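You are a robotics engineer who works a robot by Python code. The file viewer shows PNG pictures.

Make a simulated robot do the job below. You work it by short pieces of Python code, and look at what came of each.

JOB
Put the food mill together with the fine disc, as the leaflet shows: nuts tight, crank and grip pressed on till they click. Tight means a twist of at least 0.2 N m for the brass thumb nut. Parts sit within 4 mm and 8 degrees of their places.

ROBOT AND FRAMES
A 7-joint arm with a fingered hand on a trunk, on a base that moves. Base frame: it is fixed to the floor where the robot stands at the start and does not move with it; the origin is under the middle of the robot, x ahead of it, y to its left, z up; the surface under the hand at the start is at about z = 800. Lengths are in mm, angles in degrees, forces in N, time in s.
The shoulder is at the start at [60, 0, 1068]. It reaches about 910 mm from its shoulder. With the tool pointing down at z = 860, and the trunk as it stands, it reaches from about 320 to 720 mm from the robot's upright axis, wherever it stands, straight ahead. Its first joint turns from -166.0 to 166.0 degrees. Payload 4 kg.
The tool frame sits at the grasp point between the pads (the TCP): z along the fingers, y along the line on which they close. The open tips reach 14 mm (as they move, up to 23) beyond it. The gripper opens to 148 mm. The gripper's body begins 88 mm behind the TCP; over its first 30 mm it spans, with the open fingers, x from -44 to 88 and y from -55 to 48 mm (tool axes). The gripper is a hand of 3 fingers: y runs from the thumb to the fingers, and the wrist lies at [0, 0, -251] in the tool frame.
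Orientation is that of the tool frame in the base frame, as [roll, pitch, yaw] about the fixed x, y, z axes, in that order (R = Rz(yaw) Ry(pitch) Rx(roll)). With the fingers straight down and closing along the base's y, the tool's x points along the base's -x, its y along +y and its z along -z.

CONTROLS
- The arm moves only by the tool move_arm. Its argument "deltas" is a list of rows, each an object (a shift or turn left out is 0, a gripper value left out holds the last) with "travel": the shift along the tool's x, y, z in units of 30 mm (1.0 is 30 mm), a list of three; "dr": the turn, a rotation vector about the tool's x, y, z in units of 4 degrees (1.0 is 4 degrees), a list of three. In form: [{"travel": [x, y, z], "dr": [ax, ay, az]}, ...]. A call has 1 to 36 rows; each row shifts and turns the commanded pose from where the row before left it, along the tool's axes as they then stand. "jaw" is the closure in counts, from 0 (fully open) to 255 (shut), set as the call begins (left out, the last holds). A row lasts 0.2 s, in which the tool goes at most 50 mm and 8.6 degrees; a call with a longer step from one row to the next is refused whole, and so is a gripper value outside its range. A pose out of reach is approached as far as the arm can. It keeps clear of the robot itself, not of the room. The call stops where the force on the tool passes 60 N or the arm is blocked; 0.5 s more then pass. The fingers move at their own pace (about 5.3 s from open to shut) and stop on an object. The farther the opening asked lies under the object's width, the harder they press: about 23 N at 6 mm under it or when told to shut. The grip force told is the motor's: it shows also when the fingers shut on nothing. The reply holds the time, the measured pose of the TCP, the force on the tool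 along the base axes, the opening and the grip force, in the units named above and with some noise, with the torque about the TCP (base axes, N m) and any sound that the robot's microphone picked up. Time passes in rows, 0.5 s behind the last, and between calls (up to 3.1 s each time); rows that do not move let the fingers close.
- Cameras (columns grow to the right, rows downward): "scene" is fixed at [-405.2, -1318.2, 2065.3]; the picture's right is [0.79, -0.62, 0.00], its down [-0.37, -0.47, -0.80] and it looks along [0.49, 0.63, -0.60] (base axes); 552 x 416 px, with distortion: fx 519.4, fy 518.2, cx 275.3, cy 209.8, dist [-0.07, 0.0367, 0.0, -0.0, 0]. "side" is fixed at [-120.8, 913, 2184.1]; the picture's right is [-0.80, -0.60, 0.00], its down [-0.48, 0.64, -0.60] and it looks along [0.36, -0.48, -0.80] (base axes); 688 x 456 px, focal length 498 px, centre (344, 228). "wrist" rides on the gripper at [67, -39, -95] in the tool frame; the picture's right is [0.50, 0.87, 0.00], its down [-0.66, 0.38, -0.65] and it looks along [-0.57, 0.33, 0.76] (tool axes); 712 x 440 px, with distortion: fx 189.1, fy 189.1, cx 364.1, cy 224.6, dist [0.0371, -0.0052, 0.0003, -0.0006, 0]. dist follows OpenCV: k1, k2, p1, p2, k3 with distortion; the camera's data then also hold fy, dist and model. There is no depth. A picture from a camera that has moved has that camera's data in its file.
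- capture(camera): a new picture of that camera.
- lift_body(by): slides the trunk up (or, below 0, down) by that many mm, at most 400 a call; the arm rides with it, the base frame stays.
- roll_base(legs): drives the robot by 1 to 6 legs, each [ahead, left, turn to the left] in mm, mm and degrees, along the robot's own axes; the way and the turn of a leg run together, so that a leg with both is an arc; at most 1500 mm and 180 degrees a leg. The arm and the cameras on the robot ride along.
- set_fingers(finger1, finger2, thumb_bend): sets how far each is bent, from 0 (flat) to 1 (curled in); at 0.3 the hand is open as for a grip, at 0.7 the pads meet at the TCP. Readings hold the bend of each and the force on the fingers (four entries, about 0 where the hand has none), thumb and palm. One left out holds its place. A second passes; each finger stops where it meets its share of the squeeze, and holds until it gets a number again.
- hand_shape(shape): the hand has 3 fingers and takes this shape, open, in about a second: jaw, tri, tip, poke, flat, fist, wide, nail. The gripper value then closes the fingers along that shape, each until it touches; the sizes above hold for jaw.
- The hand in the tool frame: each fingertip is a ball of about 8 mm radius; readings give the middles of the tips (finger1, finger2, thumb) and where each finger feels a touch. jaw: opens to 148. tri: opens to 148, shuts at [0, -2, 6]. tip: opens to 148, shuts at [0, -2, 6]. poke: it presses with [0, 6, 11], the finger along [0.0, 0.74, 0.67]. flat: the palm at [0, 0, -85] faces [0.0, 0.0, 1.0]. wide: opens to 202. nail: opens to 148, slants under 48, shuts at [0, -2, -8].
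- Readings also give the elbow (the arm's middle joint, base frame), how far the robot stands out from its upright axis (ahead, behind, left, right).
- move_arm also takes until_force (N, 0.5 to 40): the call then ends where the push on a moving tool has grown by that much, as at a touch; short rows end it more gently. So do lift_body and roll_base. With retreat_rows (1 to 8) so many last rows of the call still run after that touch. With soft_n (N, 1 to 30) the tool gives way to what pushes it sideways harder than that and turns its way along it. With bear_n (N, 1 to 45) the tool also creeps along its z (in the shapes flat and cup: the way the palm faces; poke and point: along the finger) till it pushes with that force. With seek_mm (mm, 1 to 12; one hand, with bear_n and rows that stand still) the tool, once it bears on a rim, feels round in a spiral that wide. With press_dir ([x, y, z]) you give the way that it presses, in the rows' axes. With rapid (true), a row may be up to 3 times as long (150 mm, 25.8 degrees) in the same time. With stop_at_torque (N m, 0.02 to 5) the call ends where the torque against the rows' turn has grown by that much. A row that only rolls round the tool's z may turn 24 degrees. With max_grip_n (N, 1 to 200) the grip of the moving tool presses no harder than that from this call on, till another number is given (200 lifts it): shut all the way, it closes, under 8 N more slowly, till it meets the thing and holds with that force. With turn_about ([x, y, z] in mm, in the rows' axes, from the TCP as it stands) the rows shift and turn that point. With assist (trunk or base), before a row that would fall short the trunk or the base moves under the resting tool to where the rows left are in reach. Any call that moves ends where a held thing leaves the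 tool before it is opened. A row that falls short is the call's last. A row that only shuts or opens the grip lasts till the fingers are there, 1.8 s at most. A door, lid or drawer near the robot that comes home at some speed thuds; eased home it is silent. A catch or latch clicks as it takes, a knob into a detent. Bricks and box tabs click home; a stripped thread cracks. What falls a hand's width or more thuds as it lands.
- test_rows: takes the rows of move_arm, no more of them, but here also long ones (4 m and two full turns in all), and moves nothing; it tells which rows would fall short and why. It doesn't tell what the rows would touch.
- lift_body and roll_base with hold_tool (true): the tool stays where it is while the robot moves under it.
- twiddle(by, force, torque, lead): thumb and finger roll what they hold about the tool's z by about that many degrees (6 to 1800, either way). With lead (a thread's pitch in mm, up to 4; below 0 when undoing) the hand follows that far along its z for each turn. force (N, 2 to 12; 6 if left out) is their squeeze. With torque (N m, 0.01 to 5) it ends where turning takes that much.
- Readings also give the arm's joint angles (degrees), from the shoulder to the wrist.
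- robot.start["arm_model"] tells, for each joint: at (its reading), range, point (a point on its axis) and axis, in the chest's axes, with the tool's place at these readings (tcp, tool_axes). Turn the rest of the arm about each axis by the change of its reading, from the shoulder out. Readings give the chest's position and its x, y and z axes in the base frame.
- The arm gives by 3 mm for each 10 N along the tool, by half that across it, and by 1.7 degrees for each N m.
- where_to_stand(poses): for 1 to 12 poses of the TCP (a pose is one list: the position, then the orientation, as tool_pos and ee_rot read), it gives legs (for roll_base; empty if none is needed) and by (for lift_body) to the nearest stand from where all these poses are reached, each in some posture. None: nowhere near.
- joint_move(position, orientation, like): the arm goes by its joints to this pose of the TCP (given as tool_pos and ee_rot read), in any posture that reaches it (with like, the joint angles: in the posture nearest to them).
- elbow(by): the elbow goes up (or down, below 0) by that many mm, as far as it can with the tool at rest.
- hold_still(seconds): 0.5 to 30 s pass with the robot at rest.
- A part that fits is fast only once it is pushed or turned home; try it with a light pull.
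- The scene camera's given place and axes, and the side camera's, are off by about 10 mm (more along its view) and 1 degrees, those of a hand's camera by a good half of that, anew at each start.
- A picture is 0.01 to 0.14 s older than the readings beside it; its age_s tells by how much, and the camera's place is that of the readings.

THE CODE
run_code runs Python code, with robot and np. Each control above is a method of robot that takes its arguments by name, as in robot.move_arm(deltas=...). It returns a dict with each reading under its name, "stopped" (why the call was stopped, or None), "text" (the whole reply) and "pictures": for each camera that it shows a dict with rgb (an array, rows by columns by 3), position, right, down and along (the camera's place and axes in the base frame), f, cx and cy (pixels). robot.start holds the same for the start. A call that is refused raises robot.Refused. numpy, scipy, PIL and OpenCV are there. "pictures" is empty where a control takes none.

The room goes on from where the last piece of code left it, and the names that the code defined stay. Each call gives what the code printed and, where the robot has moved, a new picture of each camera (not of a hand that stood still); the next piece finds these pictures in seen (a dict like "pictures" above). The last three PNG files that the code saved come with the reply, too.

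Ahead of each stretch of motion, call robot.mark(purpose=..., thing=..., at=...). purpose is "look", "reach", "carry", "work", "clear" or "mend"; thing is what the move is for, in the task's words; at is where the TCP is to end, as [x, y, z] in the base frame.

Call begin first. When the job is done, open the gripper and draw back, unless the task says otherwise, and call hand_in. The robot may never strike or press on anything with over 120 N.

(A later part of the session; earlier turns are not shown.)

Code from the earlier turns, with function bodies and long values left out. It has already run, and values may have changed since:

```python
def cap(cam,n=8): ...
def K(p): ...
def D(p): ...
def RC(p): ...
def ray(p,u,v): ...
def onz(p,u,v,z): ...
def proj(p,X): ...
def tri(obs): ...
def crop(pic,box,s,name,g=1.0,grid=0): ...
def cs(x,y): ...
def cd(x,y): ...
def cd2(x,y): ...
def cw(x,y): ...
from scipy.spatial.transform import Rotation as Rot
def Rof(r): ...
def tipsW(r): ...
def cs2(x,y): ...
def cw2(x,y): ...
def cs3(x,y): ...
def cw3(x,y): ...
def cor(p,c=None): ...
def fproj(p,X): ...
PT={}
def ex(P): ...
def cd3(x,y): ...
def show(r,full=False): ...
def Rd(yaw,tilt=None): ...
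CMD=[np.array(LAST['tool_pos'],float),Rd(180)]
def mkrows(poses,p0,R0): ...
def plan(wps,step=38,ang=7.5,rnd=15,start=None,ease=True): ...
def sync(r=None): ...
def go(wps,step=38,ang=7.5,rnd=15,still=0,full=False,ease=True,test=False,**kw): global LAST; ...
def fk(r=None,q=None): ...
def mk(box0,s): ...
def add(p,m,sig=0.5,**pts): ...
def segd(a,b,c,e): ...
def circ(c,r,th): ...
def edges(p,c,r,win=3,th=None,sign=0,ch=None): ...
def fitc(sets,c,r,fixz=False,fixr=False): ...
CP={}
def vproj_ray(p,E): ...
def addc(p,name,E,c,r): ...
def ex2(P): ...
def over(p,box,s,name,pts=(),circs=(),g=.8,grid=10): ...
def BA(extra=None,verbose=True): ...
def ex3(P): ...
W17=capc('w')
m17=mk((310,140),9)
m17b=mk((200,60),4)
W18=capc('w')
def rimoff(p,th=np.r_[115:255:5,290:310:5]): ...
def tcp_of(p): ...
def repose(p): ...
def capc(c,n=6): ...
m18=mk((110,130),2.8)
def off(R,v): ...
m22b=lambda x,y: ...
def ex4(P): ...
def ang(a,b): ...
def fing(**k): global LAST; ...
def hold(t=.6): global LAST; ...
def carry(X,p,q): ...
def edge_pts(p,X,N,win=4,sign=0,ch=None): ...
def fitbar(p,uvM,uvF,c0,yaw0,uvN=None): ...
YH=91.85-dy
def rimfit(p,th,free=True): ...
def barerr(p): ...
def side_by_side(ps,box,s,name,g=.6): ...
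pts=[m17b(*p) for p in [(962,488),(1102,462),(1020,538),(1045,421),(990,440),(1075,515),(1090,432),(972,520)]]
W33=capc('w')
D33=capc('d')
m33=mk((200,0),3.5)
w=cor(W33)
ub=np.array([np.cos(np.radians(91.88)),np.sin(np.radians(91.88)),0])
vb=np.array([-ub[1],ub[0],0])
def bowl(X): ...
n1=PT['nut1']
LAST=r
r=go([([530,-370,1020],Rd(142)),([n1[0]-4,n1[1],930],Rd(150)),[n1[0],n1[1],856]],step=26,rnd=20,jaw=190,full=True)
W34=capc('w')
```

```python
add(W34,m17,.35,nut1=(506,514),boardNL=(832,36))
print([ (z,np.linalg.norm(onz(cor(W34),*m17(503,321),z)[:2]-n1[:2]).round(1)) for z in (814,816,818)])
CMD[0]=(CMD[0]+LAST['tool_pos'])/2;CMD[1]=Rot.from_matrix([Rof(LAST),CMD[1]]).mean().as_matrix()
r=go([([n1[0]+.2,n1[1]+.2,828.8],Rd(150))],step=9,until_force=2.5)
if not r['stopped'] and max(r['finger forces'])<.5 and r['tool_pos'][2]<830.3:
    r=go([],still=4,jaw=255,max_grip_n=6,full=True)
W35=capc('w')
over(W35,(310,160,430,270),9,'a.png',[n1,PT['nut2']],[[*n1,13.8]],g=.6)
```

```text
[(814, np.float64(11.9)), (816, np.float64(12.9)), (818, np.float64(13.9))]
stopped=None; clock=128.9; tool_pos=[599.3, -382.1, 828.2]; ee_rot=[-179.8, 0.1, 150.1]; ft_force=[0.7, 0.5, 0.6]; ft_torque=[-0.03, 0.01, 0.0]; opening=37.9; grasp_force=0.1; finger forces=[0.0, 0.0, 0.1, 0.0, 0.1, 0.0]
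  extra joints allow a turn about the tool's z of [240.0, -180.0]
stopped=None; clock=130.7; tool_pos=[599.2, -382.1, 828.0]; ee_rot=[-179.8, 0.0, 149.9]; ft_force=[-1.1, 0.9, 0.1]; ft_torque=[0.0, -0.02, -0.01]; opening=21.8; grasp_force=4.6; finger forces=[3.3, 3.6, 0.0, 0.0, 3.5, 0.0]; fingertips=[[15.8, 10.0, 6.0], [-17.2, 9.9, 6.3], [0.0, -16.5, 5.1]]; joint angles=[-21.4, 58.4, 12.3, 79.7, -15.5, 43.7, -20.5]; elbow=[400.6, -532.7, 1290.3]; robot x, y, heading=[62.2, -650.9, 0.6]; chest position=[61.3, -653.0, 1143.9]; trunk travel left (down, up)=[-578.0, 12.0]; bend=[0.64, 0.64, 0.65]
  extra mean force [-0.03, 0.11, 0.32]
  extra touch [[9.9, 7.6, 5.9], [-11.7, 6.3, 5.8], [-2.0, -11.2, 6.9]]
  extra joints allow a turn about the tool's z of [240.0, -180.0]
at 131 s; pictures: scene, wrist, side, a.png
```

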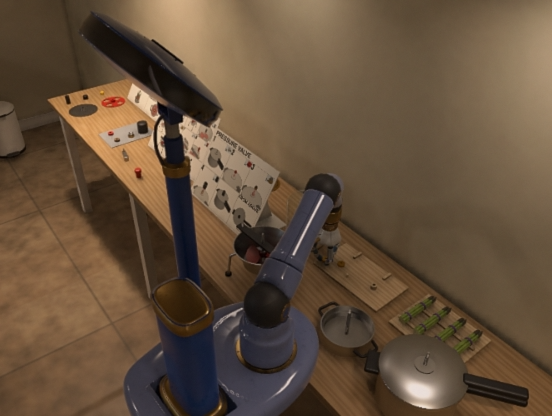

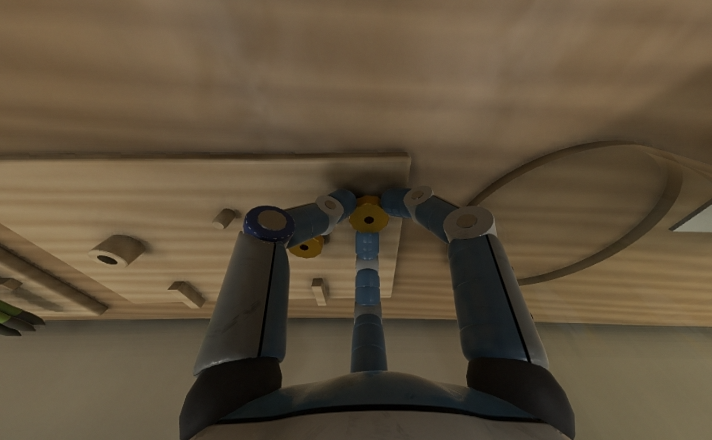

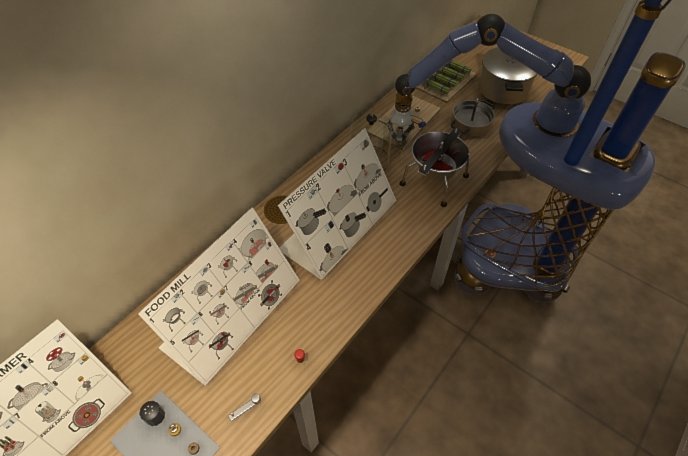

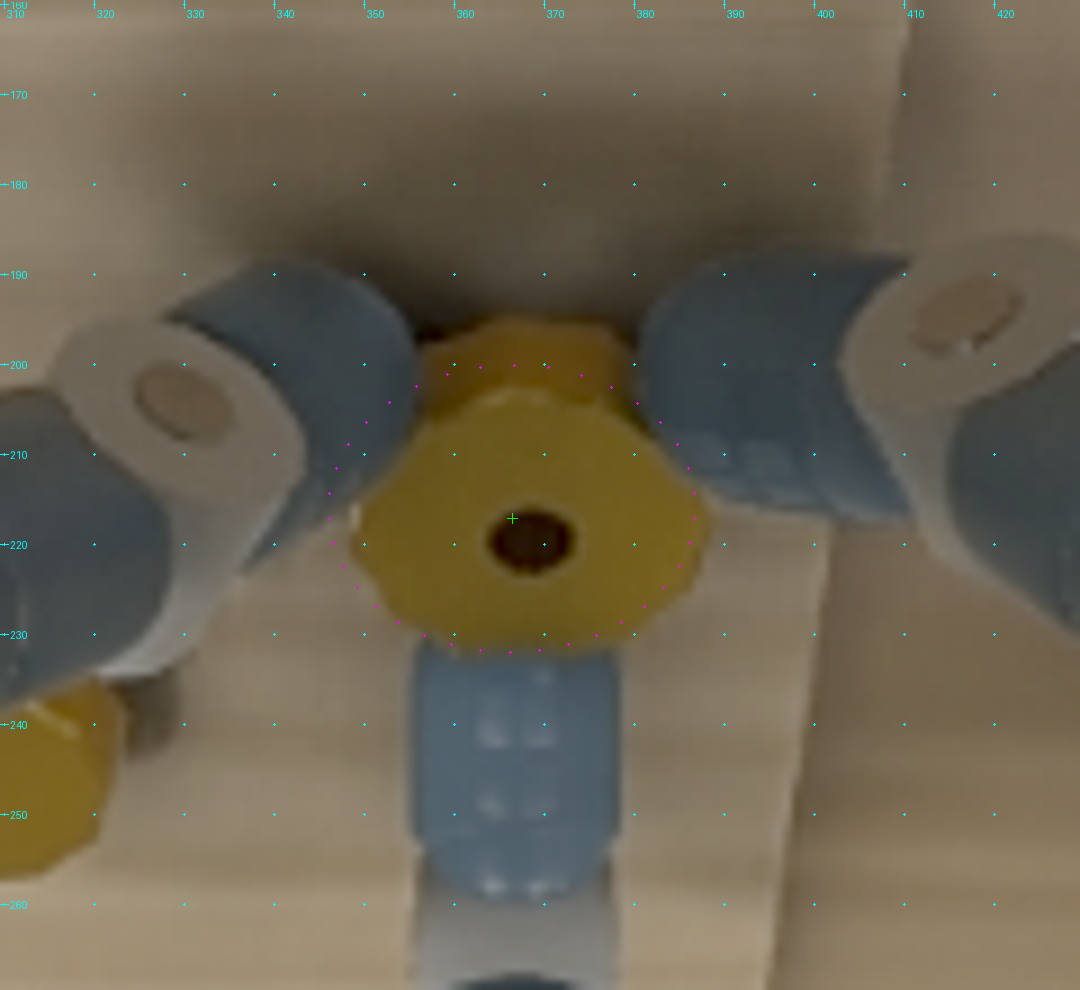

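```python
sL=PT['studLtop']
nt=W35['Rt'].T@(onz(cor(W35),*mk((310,160),9)(531,541),826.6)-W35['t']);print(nt)
g=sL-Rd(150)@nt*[.6,.6,0]
robot.mark(purpose='carry',thing='brass thumb nut',at=[g[0],g[1],987])
r=go([CMD[0]+[0,0,20]],step=10,jaw=255,max_grip_n=10)
if r['opening']>15 and not r['stopped']:
    r=go([[580,-378,1030],[g[0]+10,g[1]-9,1045],[g[0],g[1],1009]],step=34,rnd=20,full=True)
W36=capc('w')
over(W36,(325,160,410,245),12,'a.png',[sL,W36['t']+W36['Rt']@nt],[[*(W36['t']+W36['Rt']@nt),13.6]],g=.6)
```

```text
[-1.14  2.07  1.39]
stopped=None; clock=131.5; tool_pos=[598.2, -382.3, 847.0]; ee_rot=[-179.8, 0.0, 149.9]; ft_force=[-0.1, 0.5, -0.7]; ft_torque=[-0.02, -0.03, -0.02]; opening=22.7; grasp_force=6.7; finger forces=[6.0, 6.2, 0.1, 0.0, 5.4, 0.0]
  extra touch [[10.3, 7.5, 5.0], [-12.7, 7.0, 5.3], [-2.6, -12.1, 5.8]]
  extra joints allow a turn about the tool's z of [240.0, -180.0]
stopped=None; clock=135.5; tool_pos=[378.1, -185.7, 1008.4]; ee_rot=[-179.8, 0.0, 149.9]; ft_force=[-0.3, -0.4, 0.1]; ft_torque=[0.0, 0.02, 0.0]; opening=22.0; grasp_force=7.5; finger forces=[6.0, 6.5, 0.1, 0.1, 5.8, 0.0]; fingertips=[[15.8, 9.0, 4.8], [-16.8, 9.9, 5.7], [0.0, -16.5, 5.1]]; joint angles=[-48.6, 38.9, 18.8, 81.9, -13.4, 61.6, 10.3]; elbow=[268.5, -465.7, 1383.1]; robot x, y, heading=[62.2, -650.9, 0.6]; chest position=[61.2, -653.0, 1143.9]; trunk travel left (down, up)=[-578.0, 12.0]; bend=[0.65, 0.64, 0.65]
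  extra touch [[9.9, 8.4, 4.7], [-12.4, 6.5, 5.1], [-1.8, -10.4, 5.2]]
  extra joints allow a turn about the tool's z of [200.0, -210.0]
at 135 s; pictures: scene, wrist, side, a.png
```

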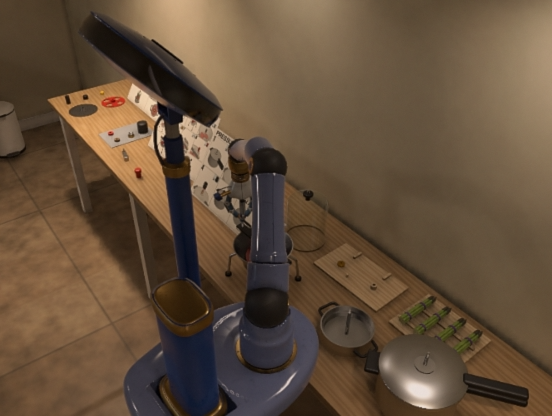

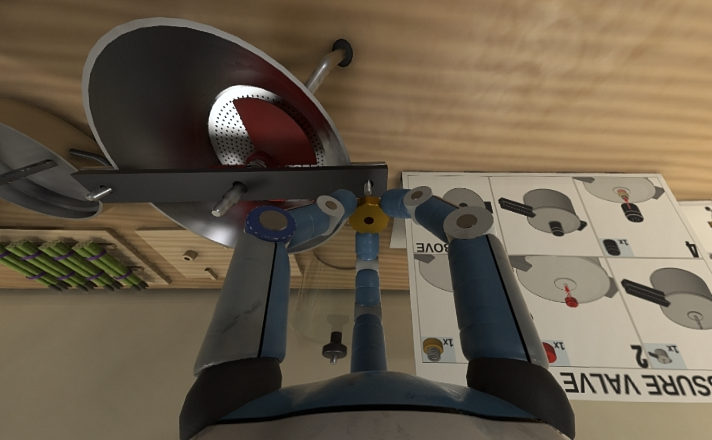

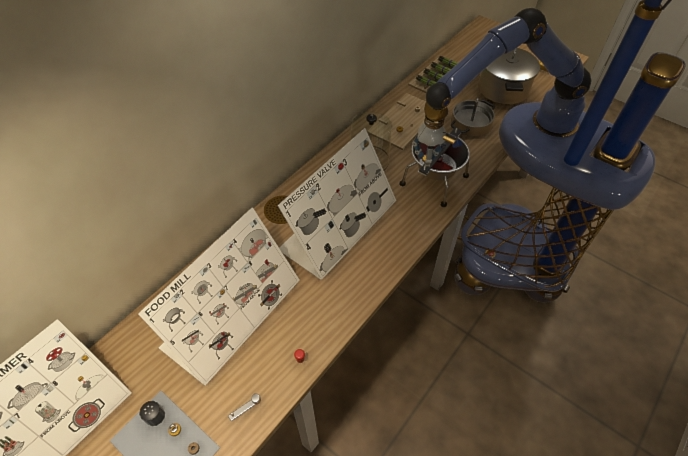

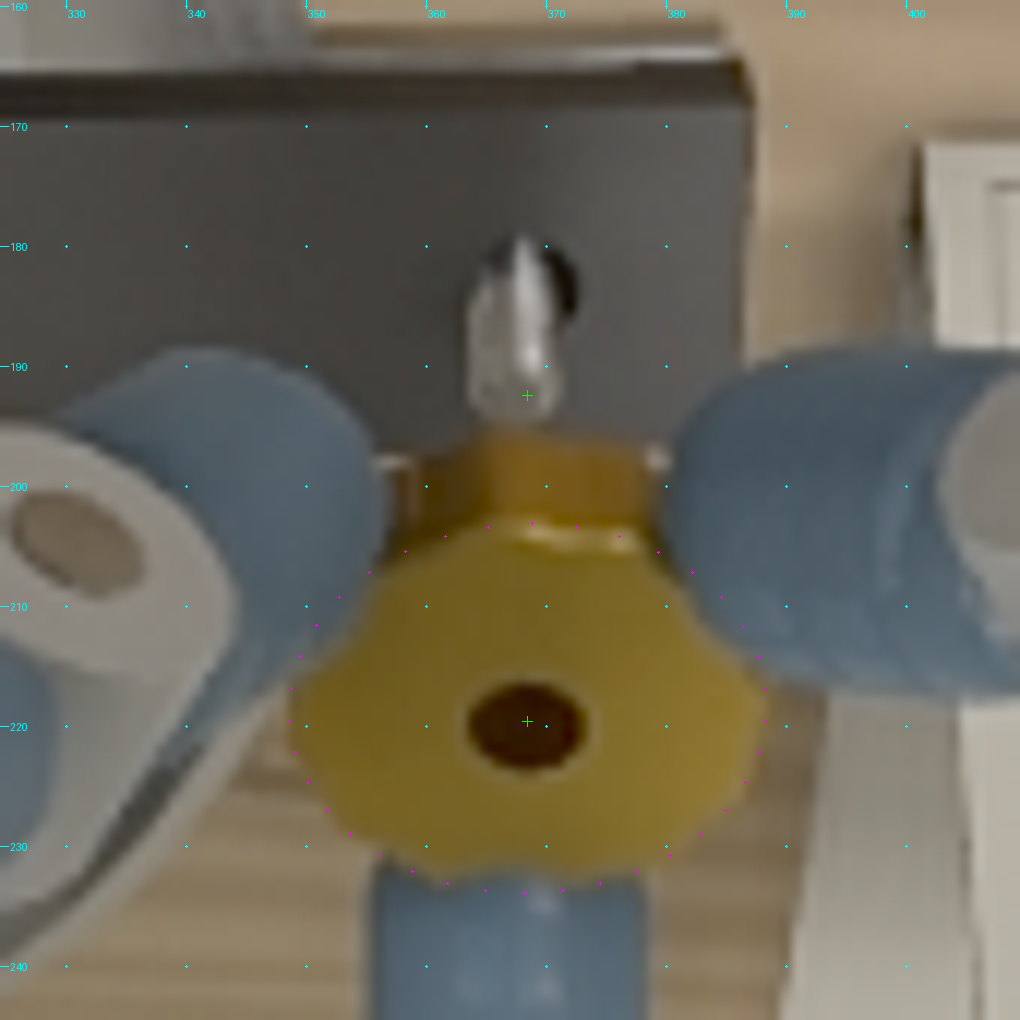

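```python
m36=mk((325,160),12);w=cor(W36)
stp=onz(w,*m36(514,392),971.6);nh=onz(w,*m36(528,727),W36['t'][2]-1.0);print(stp,nh)
dlt=(stp-nh)[:2]+[.6,0];print(dlt,'cmd',CMD[0])
tg=W36['t'][:2]+dlt;TGN=tg
CMD[0]=(CMD[0]+LAST['tool_pos'])/2
r=go([[*tg,994],[*tg,975]],step=3,rnd=0,ease=False,until_force=2.5)
W37=capc('w',4);print(tg)
over(W37,(325,160,410,245),12,'a.png',[stp,carry(nh,W36,W37)],[[*carry(nh,W36,W37),13.6]],g=.6)
```

```text
[ 379.91 -184.76  971.6 ] [ 380.21 -184.49 1007.4 ]
[ 0.3  -0.27] cmd [ 378.95 -184.59 1009.  ]
stopped=stopped in row 12: the force on the tool changed by as much as was asked; the commanded pose now lies on the row's line, as far along as the tool got; clock=138.6; tool_pos=[378.4, -184.9, 977.8]; ee_rot=[-179.8, 0.0, 150.2]; ft_force=[1.2, -0.6, 1.7]; ft_torque=[0.0, -0.02, 0.0]; opening=22.0; grasp_force=6.9; finger forces=[5.9, 7.2, 0.0, 0.0, 6.1, 0.0]
  extra touch [[10.9, 7.9, 4.9], [-12.3, 7.4, 5.0], [-1.5, -11.3, 6.4]]
  extra joints allow a turn about the tool's z of [210.0, -210.0]
  extra stopped in row 12 the force on the tool changed by as much as was asked; the commanded pose now lies on the row's line, as far along as the tool got
[ 378.4  -185.97]
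at 139 s; pictures: scene, wrist, side, a.png
```

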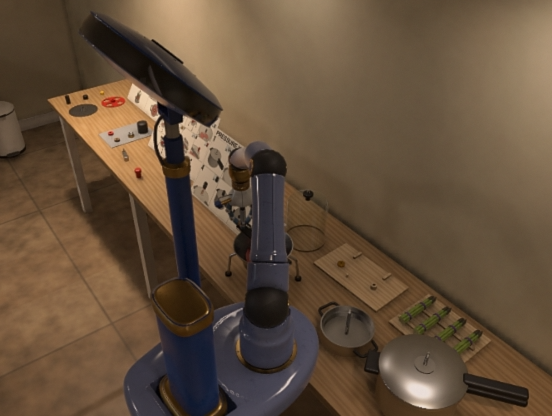

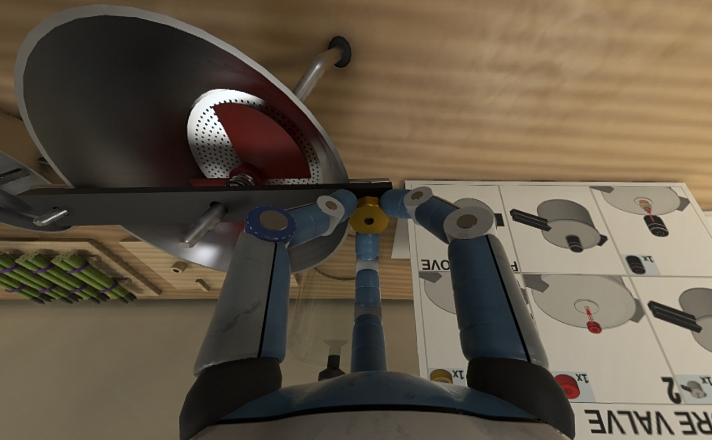

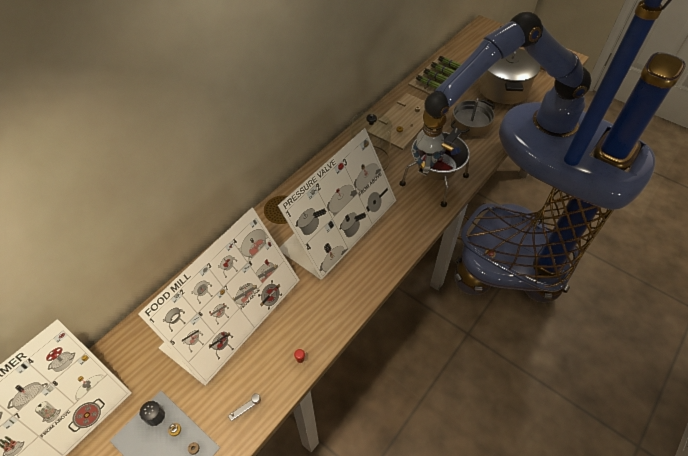

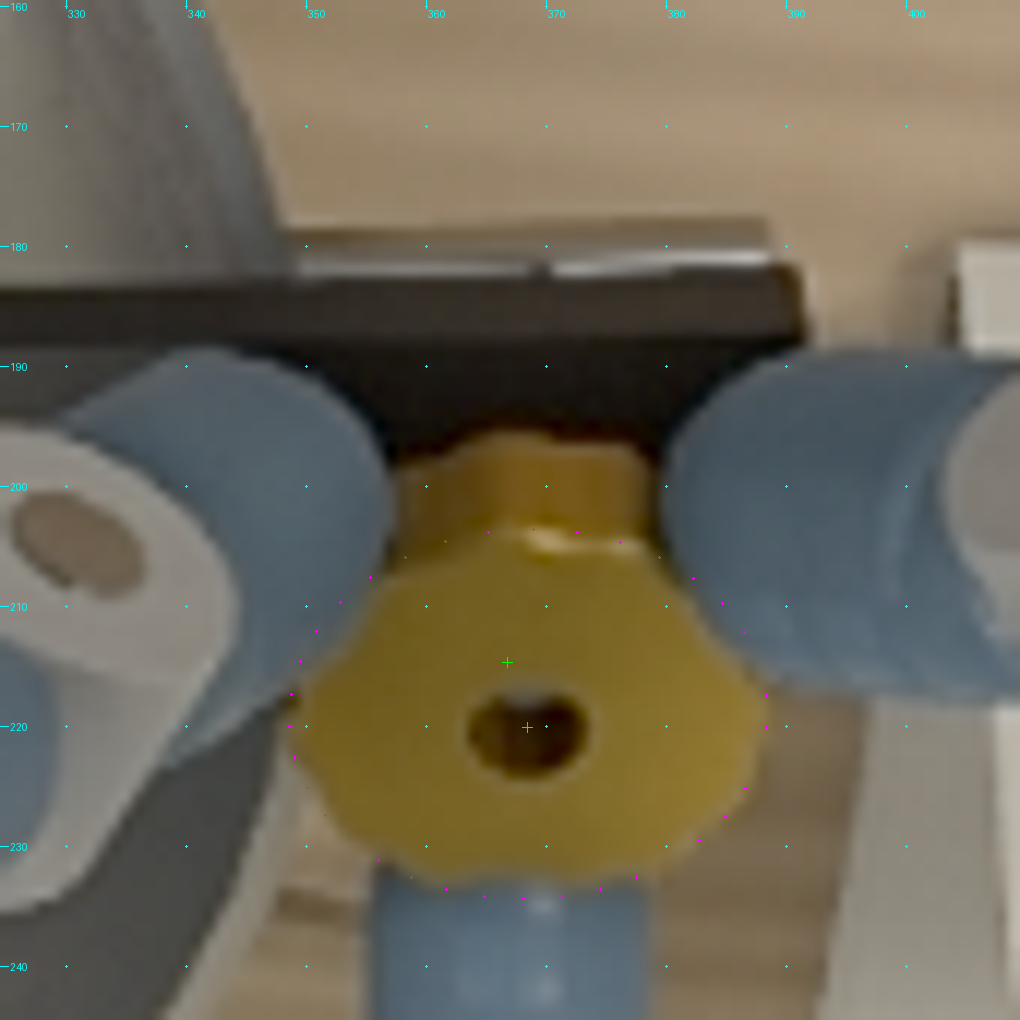

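```python
robot.mark(purpose='work',thing='brass thumb nut',at=[380,-184.3,975.5])
ta=W37['Rt'].T@(np.array([380.2,-184.2,W37['t'][2]])-W37['t']);print(ta)
rows=[{'dr':[0,0,a/4]} for a in [6,12,15,15,15,15,12]]
r=robot.move_arm(deltas=rows,turn_about=[ta[0],ta[1],0],bear_n=2.5,stop_at_torque=0.2);LAST=r;show(r,1);sync()
W38=capc('w',4)
over(W38,(325,160,410,245),12,'a.png',[stp,carry(nh,W36,W38)],[[*carry(nh,W36,W38),13.6]],g=.6)
```

```text
[-1.21  1.5  -0.  ]
stopped=None; clock=140.5; tool_pos=[379.1, -183.2, 976.5]; ee_rot=[-180.0, 0.0, 60.2]; ft_force=[0.4, -0.9, 2.9]; ft_torque=[-0.02, 0.04, 0.04]; opening=21.2; grasp_force=7.3; finger forces=[8.8, 10.3, 0.0, 0.0, 8.5, 0.1]; fingertips=[[16.2, 9.1, 5.9], [-16.8, 9.9, 5.7], [0.4, -16.0, 5.4]]; joint angles=[-62.5, 40.5, -2.5, 83.1, 2.0, 56.4, 89.6]; elbow=[233.7, -434.7, 1375.7]; robot x, y, heading=[62.2, -650.9, 0.6]; chest position=[61.0, -653.1, 1143.9]; trunk travel left (down, up)=[-578.0, 12.0]; bend=[0.65, 0.64, 0.65]
  extra touch [[10.1, 8.2, 5.8], [-11.8, 6.4, 5.1], [-1.3, -11.1, 6.3]]
  extra joints allow a turn about the tool's z of [110.0, -300.0]
at 141 s; pictures: scene, wrist, side, a.png
```

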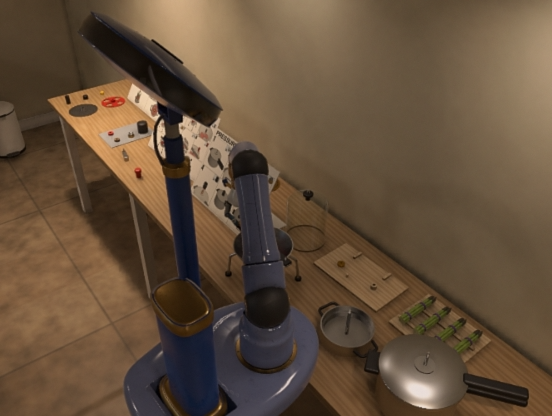

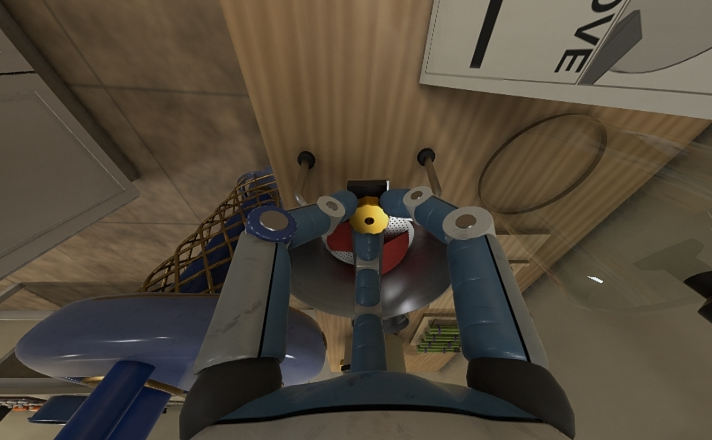

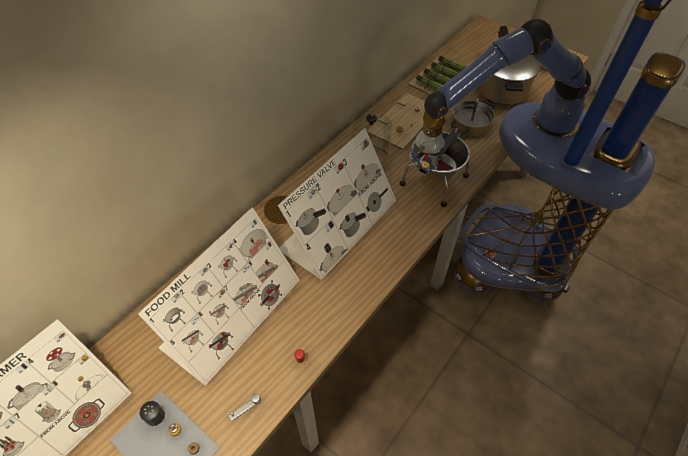

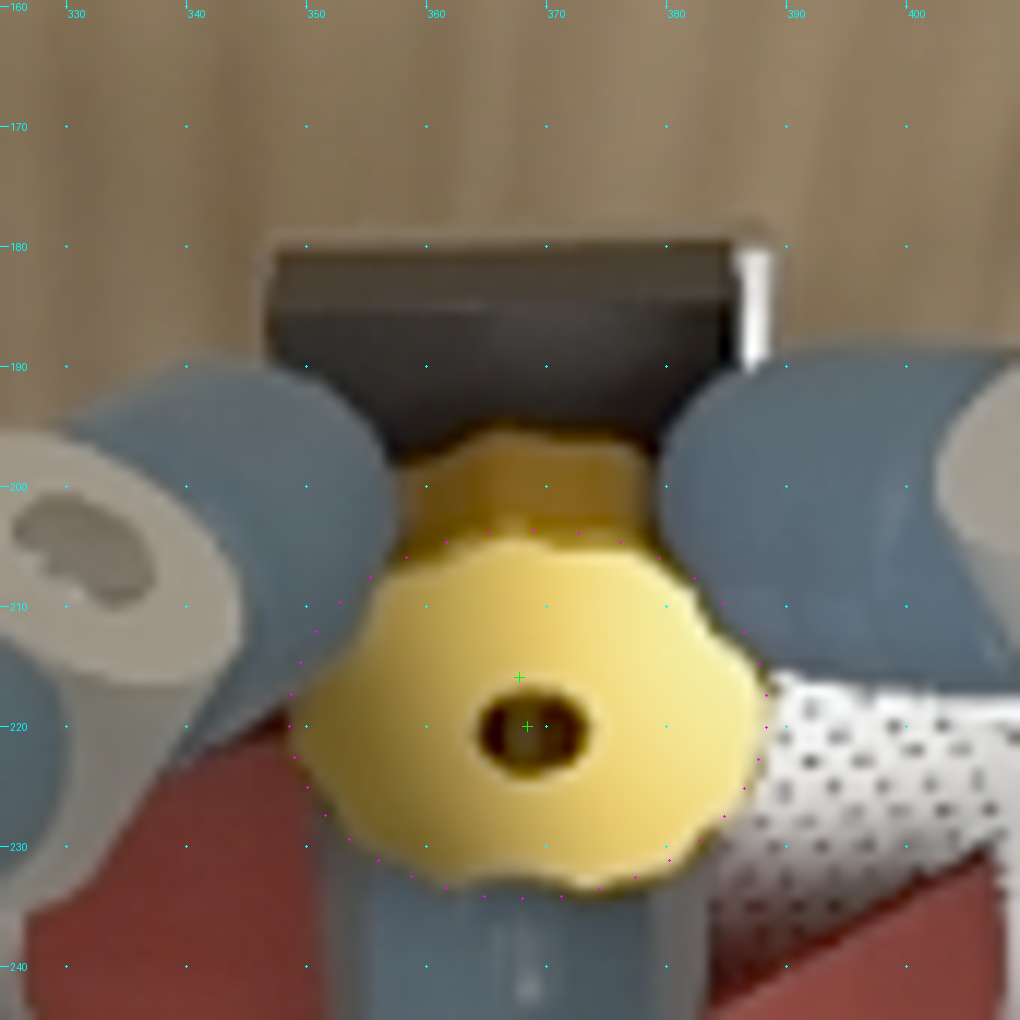

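```python
r=robot.twiddle(by=1080,lead=1.0,torque=0.28,force=8);LAST=r;show(r,1);sync()
W39=capc('w',4)
over(W39,(325,160,410,245),12,'a.png',[stp,[*stp[:2],974.5]],[[*stp[:2],974.5,13.6]],g=.6)
```

```text
stopped=None; clock=200.5; tool_pos=[380.3, -185.3, 973.0]; ee_rot=[179.6, 0.5, 59.1]; ft_force=[-0.5, -0.3, 0.0]; ft_torque=[0.03, -0.02, -0.02]; opening=30.6; grasp_force=0.1; finger forces=[0.0, 0.3, 0.0, 0.0, 0.0, 0.0]; fingertips=[[20.7, 12.1, 6.0], [-20.0, 11.1, 5.1], [0.3, -23.6, 5.6]]; joint angles=[-64.0, 40.9, -5.0, 83.3, 3.5, 56.4, 89.5]; elbow=[232.6, -429.4, 1374.3]; robot x, y, heading=[62.2, -650.9, 0.6]; chest position=[61.1, -653.0, 1144.4]; trunk travel left (down, up)=[-579.0, 11.0]; bend=[0.61, 0.62, 0.62]
  extra mean force [0.43, 0.66, 0.35]
  extra touch [None, [-21.7, 8.5, 14.8], None]
  extra fingers rolled 1080.0
  extra strokes 8
at 201 s; pictures: scene, wrist, side, a.png
```

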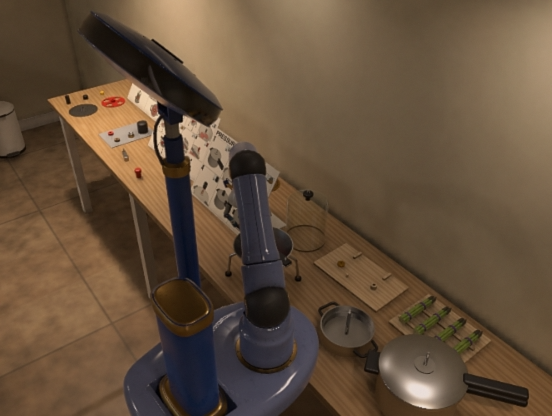

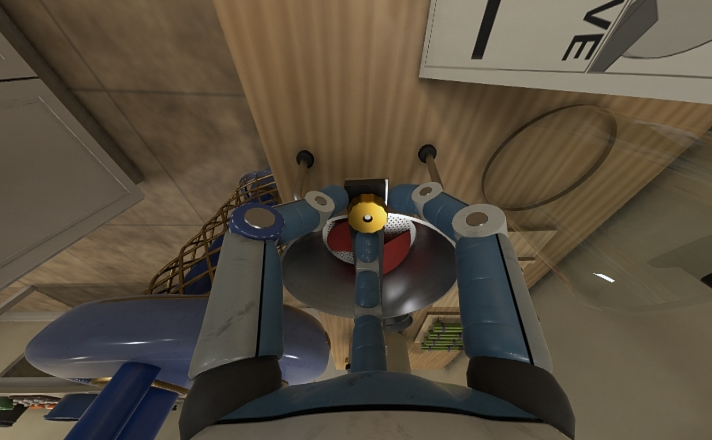

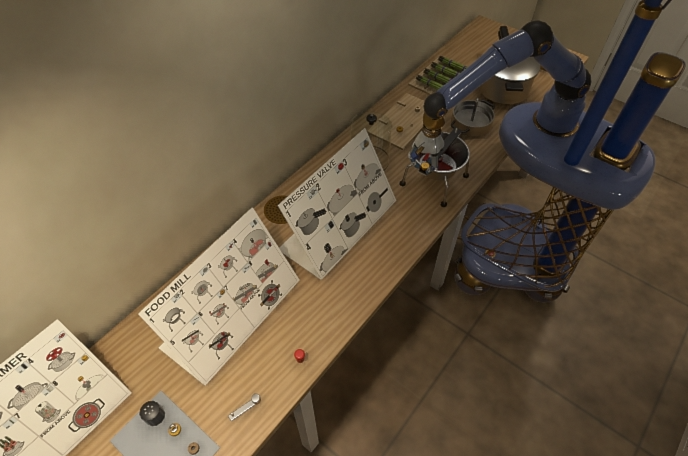

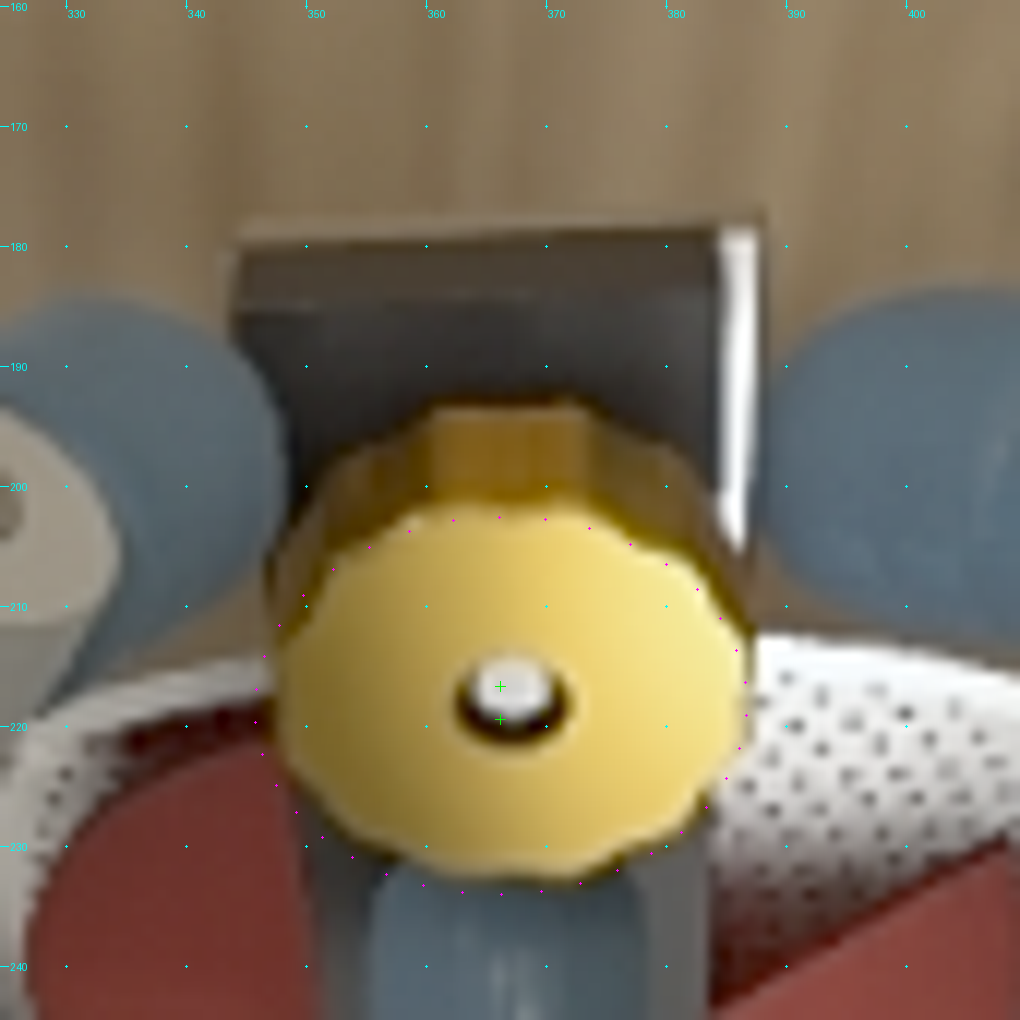

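```python
def turn(deg,per=24,trav=(0,0,0),level=False,**kw):
    global LAST
    n=int(np.ceil(abs(deg)/per));rows=[{'dr':[0,0,deg/n/4]} for i in range(n)]
    if np.any(trav) or level:
        Q=Rd(LAST['ee_rot'][2]) if level else CMD[1]
        rows=mkrows([(CMD[0]+trav,Q)],*CMD)+rows
    r=robot.move_arm(deltas=rows,**kw);LAST=r;show(r);print(r['joint angles']);sync();return r
r=turn(-210,trav=np.array([0,.6,2.2]),level=True,jaw=195)
if max(r['finger forces'])<.4:
    r=go([],still=3,jaw=255,max_grip_n=7)
    r=go([],still=2,jaw=255,max_grip_n=14,full=True)
W40=capc('w',4)
over(W40,(325,160,410,245),12,'a.png',[stp,[*stp[:2],972.6]],[[*stp[:2],972.6,13.6]],g=.6)
```

```text
stopped=None; clock=203.1; tool_pos=[381.2, -183.8, 974.9]; ee_rot=[180.0, -0.1, -90.6]; ft_force=[-0.4, -0.1, 0.4]; ft_torque=[0.02, 0.01, 0.0]; opening=33.8; grasp_force=0.1; finger forces=[0.0, 0.1, 0.0, 0.0, 0.0, 0.0]
  extra joints allow a turn about the tool's z of [320.0, -90.0]
[-34.3, 47.6, 42.0, 83.4, -34.0, 62.2, -96.0]
stopped=None; clock=205.1; tool_pos=[381.0, -183.5, 975.1]; ee_rot=[179.9, -0.1, -90.8]; ft_force=[-1.1, -1.6, -0.2]; ft_torque=[-0.01, -0.02, 0.02]; opening=21.2; grasp_force=7.2; finger forces=[6.8, 5.6, 0.0, 0.1, 5.5, 0.0]
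  extra mean force [-0.2, -0.16, 0.06]
  extra touch [[11.2, 5.7, 5.9], [-12.3, 6.2, 6.3], [0.6, -12.2, 6.0]]
  extra joints allow a turn about the tool's z of [320.0, -90.0]
stopped=None; clock=206.2; tool_pos=[381.1, -183.3, 975.0]; ee_rot=[179.9, -0.1, -90.8]; ft_force=[-1.0, -1.6, -1.9]; ft_torque=[0.01, 0.02, 0.01]; opening=21.7; grasp_force=13.9; finger forces=[13.0, 10.7, 0.0, 0.0, 10.4, 0.0]; fingertips=[[15.9, 9.0, 6.1], [-16.8, 8.8, 4.6], [0.2, -15.9, 4.6]]; joint angles=[-34.4, 47.6, 42.0, 83.3, -33.9, 62.3, -95.8]; elbow=[325.1, -481.7, 1350.9]; robot x, y, heading=[62.2, -650.9, 0.6]; chest position=[61.3, -652.7, 1144.4]; trunk travel left (down, up)=[-579.0, 11.0]; bend=[0.65, 0.64, 0.64]
  extra mean force [-0.77, -1.0, 0.03]
  extra touch [[10.9, 6.1, 6.1], [-11.9, 8.3, 5.2], [1.3, -11.9, 5.2]]
  extra joints allow a turn about the tool's z of [320.0, -90.0]
at 206 s; pictures: scene, wrist, side, a.png
```

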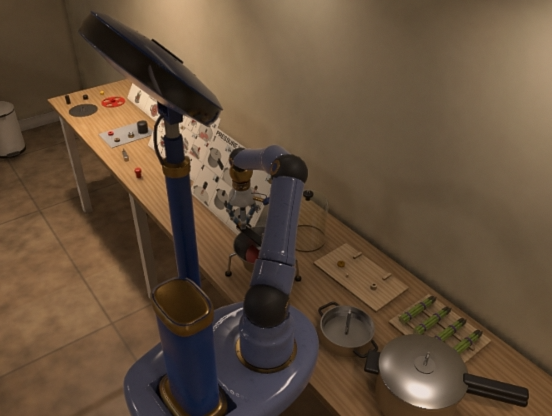

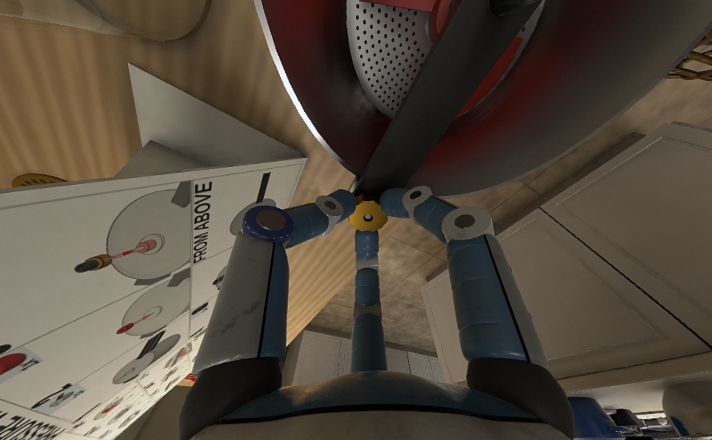

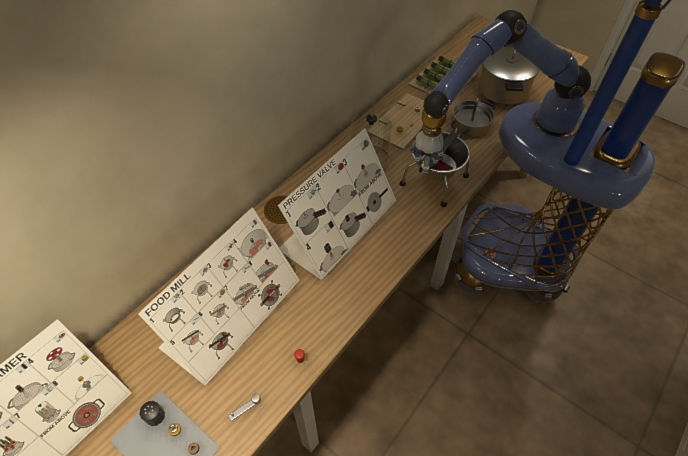

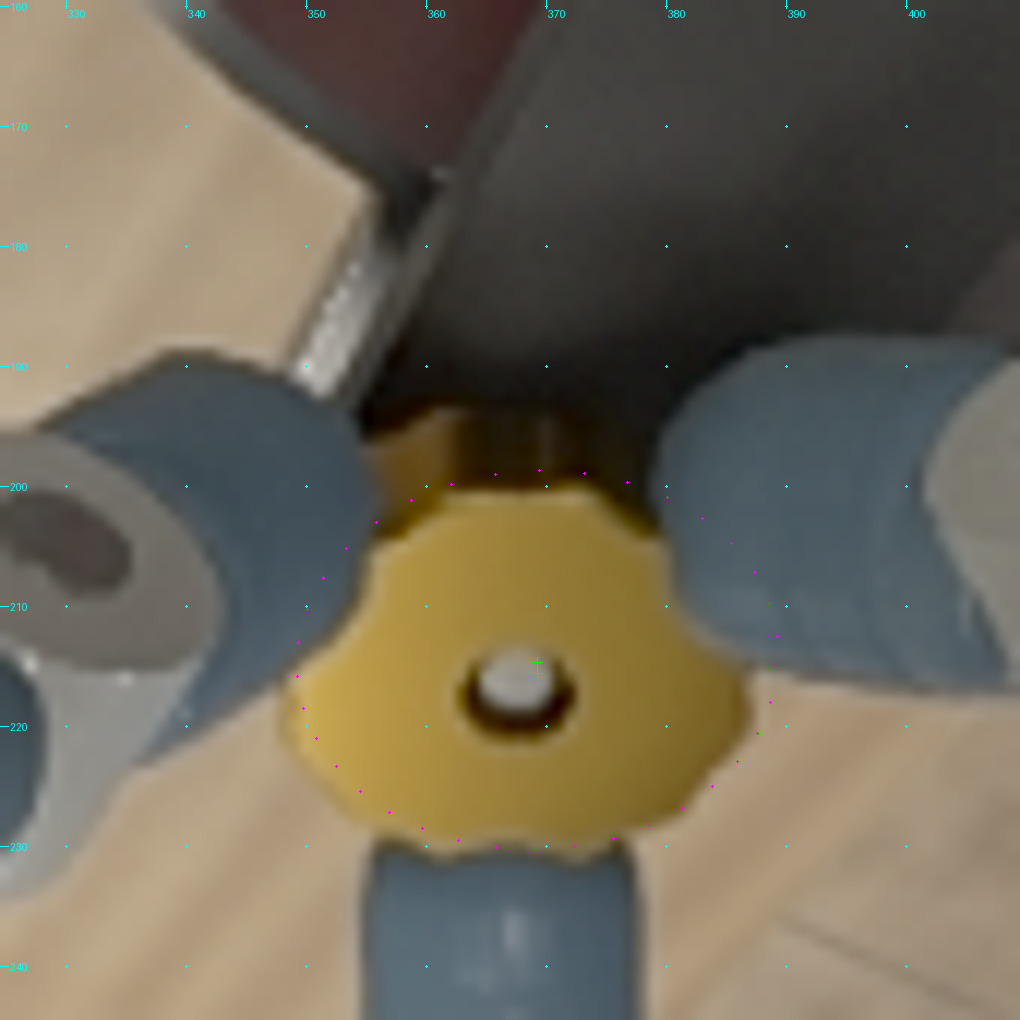

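```python
r=turn(270,per=10,stop_at_torque=0.25)
W41=capc('w',4)
side_by_side([W40,W41],(335,180,400,240),11,'a.png')
print(r['fingertips'])
```

```text
stopped=None; clock=211.9; tool_pos=[380.6, -183.5, 975.2]; ee_rot=[-179.6, 0.2, -1.0]; ft_force=[1.0, 0.6, -2.6]; ft_torque=[0.01, -0.04, 0.01]; opening=21.7; grasp_force=14.7; finger forces=[14.1, 10.8, 0.0, 0.0, 11.3, 0.0]
  extra touch [[12.1, 5.7, 6.0], [-11.0, 7.3, 4.0], [1.3, -12.8, 4.7]]
  extra joints allow a turn about the tool's z of [50.0, -360.0]
[-72.6, 41.6, -18.5, 83.5, 15.0, 57.0, 141.6]
[[15.9, 9.0, 6.1], [-15.0, 8.8, 5.4], [0.2, -15.9, 4.6]]
at 212 s; pictures: scene, wrist, side, a.png
```

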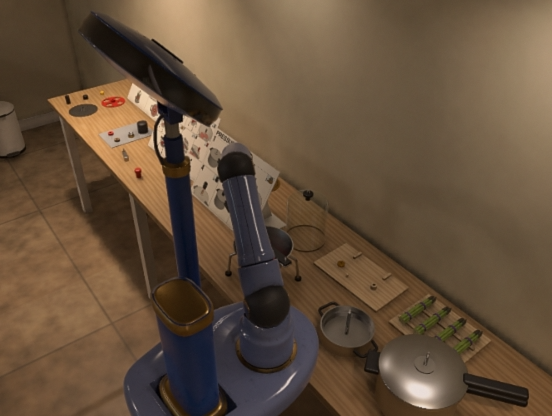

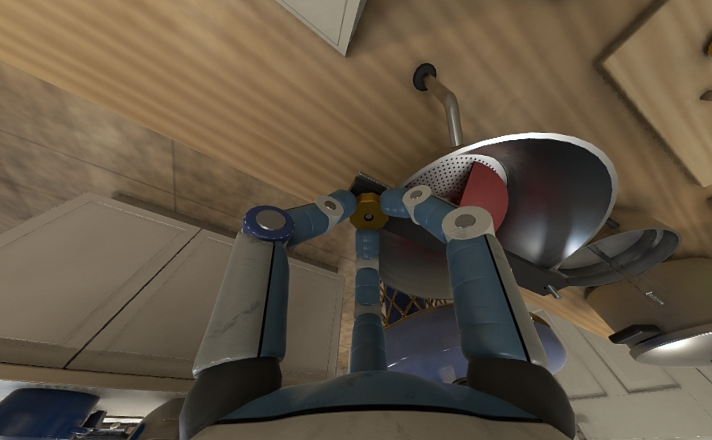

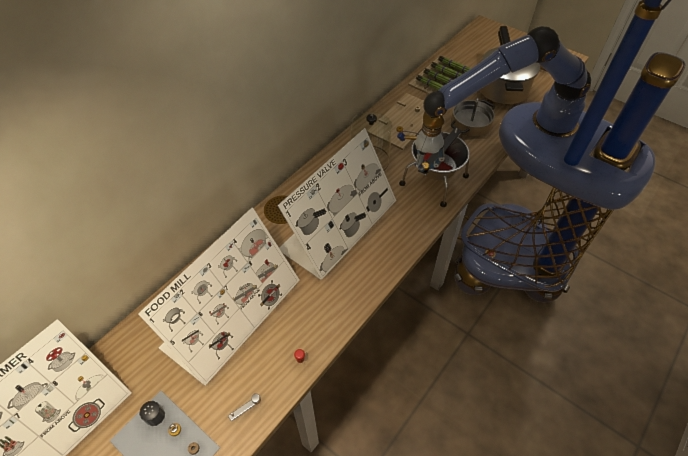

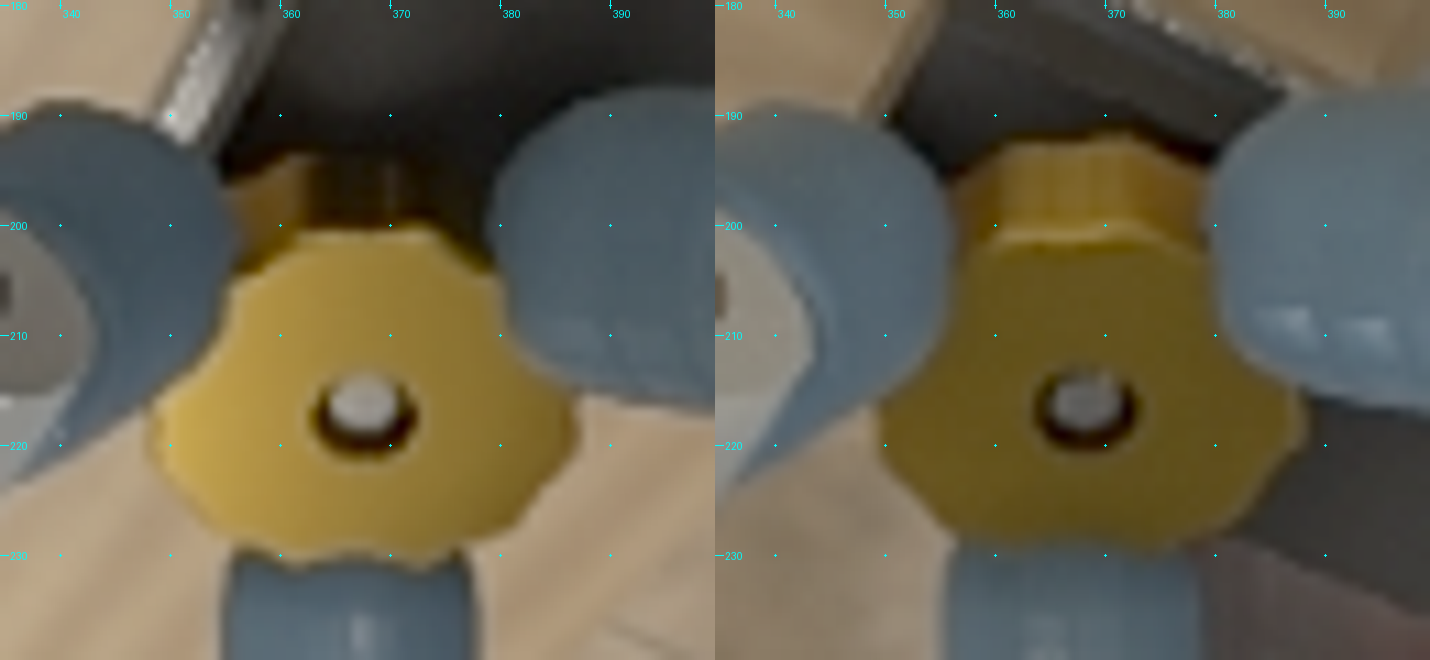

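```python
def stroke(xyz,back=300,fwd=300,per=10,grip=14,tq=.25):
    r=go([],still=2,jaw=195)
    r=turn(-back,trav=np.array(xyz)-CMD[0],level=True)
    if max(r['finger forces'])>.6: print('touching');return r
    r=go([],still=3,jaw=255,max_grip_n=7)
    r=go([],still=1,jaw=255,max_grip_n=grip)
    if not 17<r['opening']<27: return r
    return turn(fwd,per=per,stop_at_torque=tq)
r=stroke([380.6,-183.8,974.5],back=288,fwd=290)
W42=capc('w',4)
side_by_side([W41,W42],(335,180,400,240),11,'a.png')
print(r['fingertips'])
```

```text
stopped=None; clock=214.0; tool_pos=[380.2, -184.9, 975.5]; ee_rot=[-179.7, 0.2, -0.8]; ft_force=[-0.2, -0.2, -0.1]; ft_torque=[-0.01, 0.02, 0.01]; opening=35.9; grasp_force=0.1; finger forces=[0.1, 0.1, 0.0, 0.1, 0.1, 0.0]
  extra mean force [0.19, 0.21, -1.48]
  extra joints allow a turn about the tool's z of [50.0, -360.0]
stopped=None; clock=217.0; tool_pos=[380.5, -184.5, 975.0]; ee_rot=[-179.8, -0.6, -72.3]; ft_force=[-0.5, 0.3, 0.0]; ft_torque=[0.0, 0.05, 0.05]; opening=36.3; grasp_force=0.0; finger forces=[0.0, 0.0, 0.0, 0.0, 0.1, 0.0]
  extra joints allow a turn about the tool's z of [340.0, -70.0]
[-32.9, 49.1, 45.4, 82.9, -37.3, 63.9, -112.2]
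stopped=None; clock=218.5; tool_pos=[380.9, -183.9, 975.1]; ee_rot=[180.0, -0.5, -72.7]; ft_force=[-1.0, -1.0, -0.5]; ft_torque=[0.0, 0.0, -0.04]; opening=24.9; grasp_force=7.2; finger forces=[5.5, 5.4, 0.0, 0.1, 4.6, 0.1]
  extra mean force [-0.42, -0.2, -0.1]
  extra touch [[11.2, 6.0, 5.1], [-11.8, 5.6, 4.7], [-1.0, -12.5, 5.5]]
  extra joints allow a turn about the tool's z of [340.0, -70.0]
stopped=None; clock=219.1; tool_pos=[381.0, -183.9, 974.9]; ee_rot=[-179.9, -0.5, -72.7]; ft_force=[-0.4, -1.1, -0.2]; ft_torque=[0.01, -0.01, 0.0]; opening=24.2; grasp_force=14.0; finger forces=[10.7, 10.9, 0.0, 0.0, 10.5, 0.0]
  extra mean force [-0.99, -0.86, 0.04]
  extra touch [[11.4, 6.0, 4.5], [-12.1, 5.5, 5.2], [-1.5, -12.4, 4.8]]
  extra joints allow a turn about the tool's z of [340.0, -70.0]
stopped=stopped in row 11: the torque grew by the amount asked; the commanded pose is now the measured one; clock=222.0; tool_pos=[381.1, -182.5, 974.3]; ee_rot=[-179.8, -0.1, -175.2]; ft_force=[0.3, 1.9, 0.3]; ft_torque=[0.0, 0.03, 0.24]; opening=23.9; grasp_force=14.2; finger forces=[10.1, 14.3, 0.1, 0.0, 14.0, 0.1]
  extra touch [[11.7, 3.4, 5.0], [-10.7, 6.7, 4.6], [1.7, -13.2, 4.7]]
  extra joints allow a turn about the tool's z of [240.0, -170.0]
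  extra stopped in row 11 the torque grew by the amount asked; the commanded pose is now the measured one
[-45.7, 42.9, 23.1, 82.9, -18.3, 58.2, -21.3]
[[16.7, 7.2, 4.9], [-13.7, 10.2, 5.1], [-0.3, -18.1, 5.0]]
at 222 s; pictures: scene, wrist, side, a.png
```

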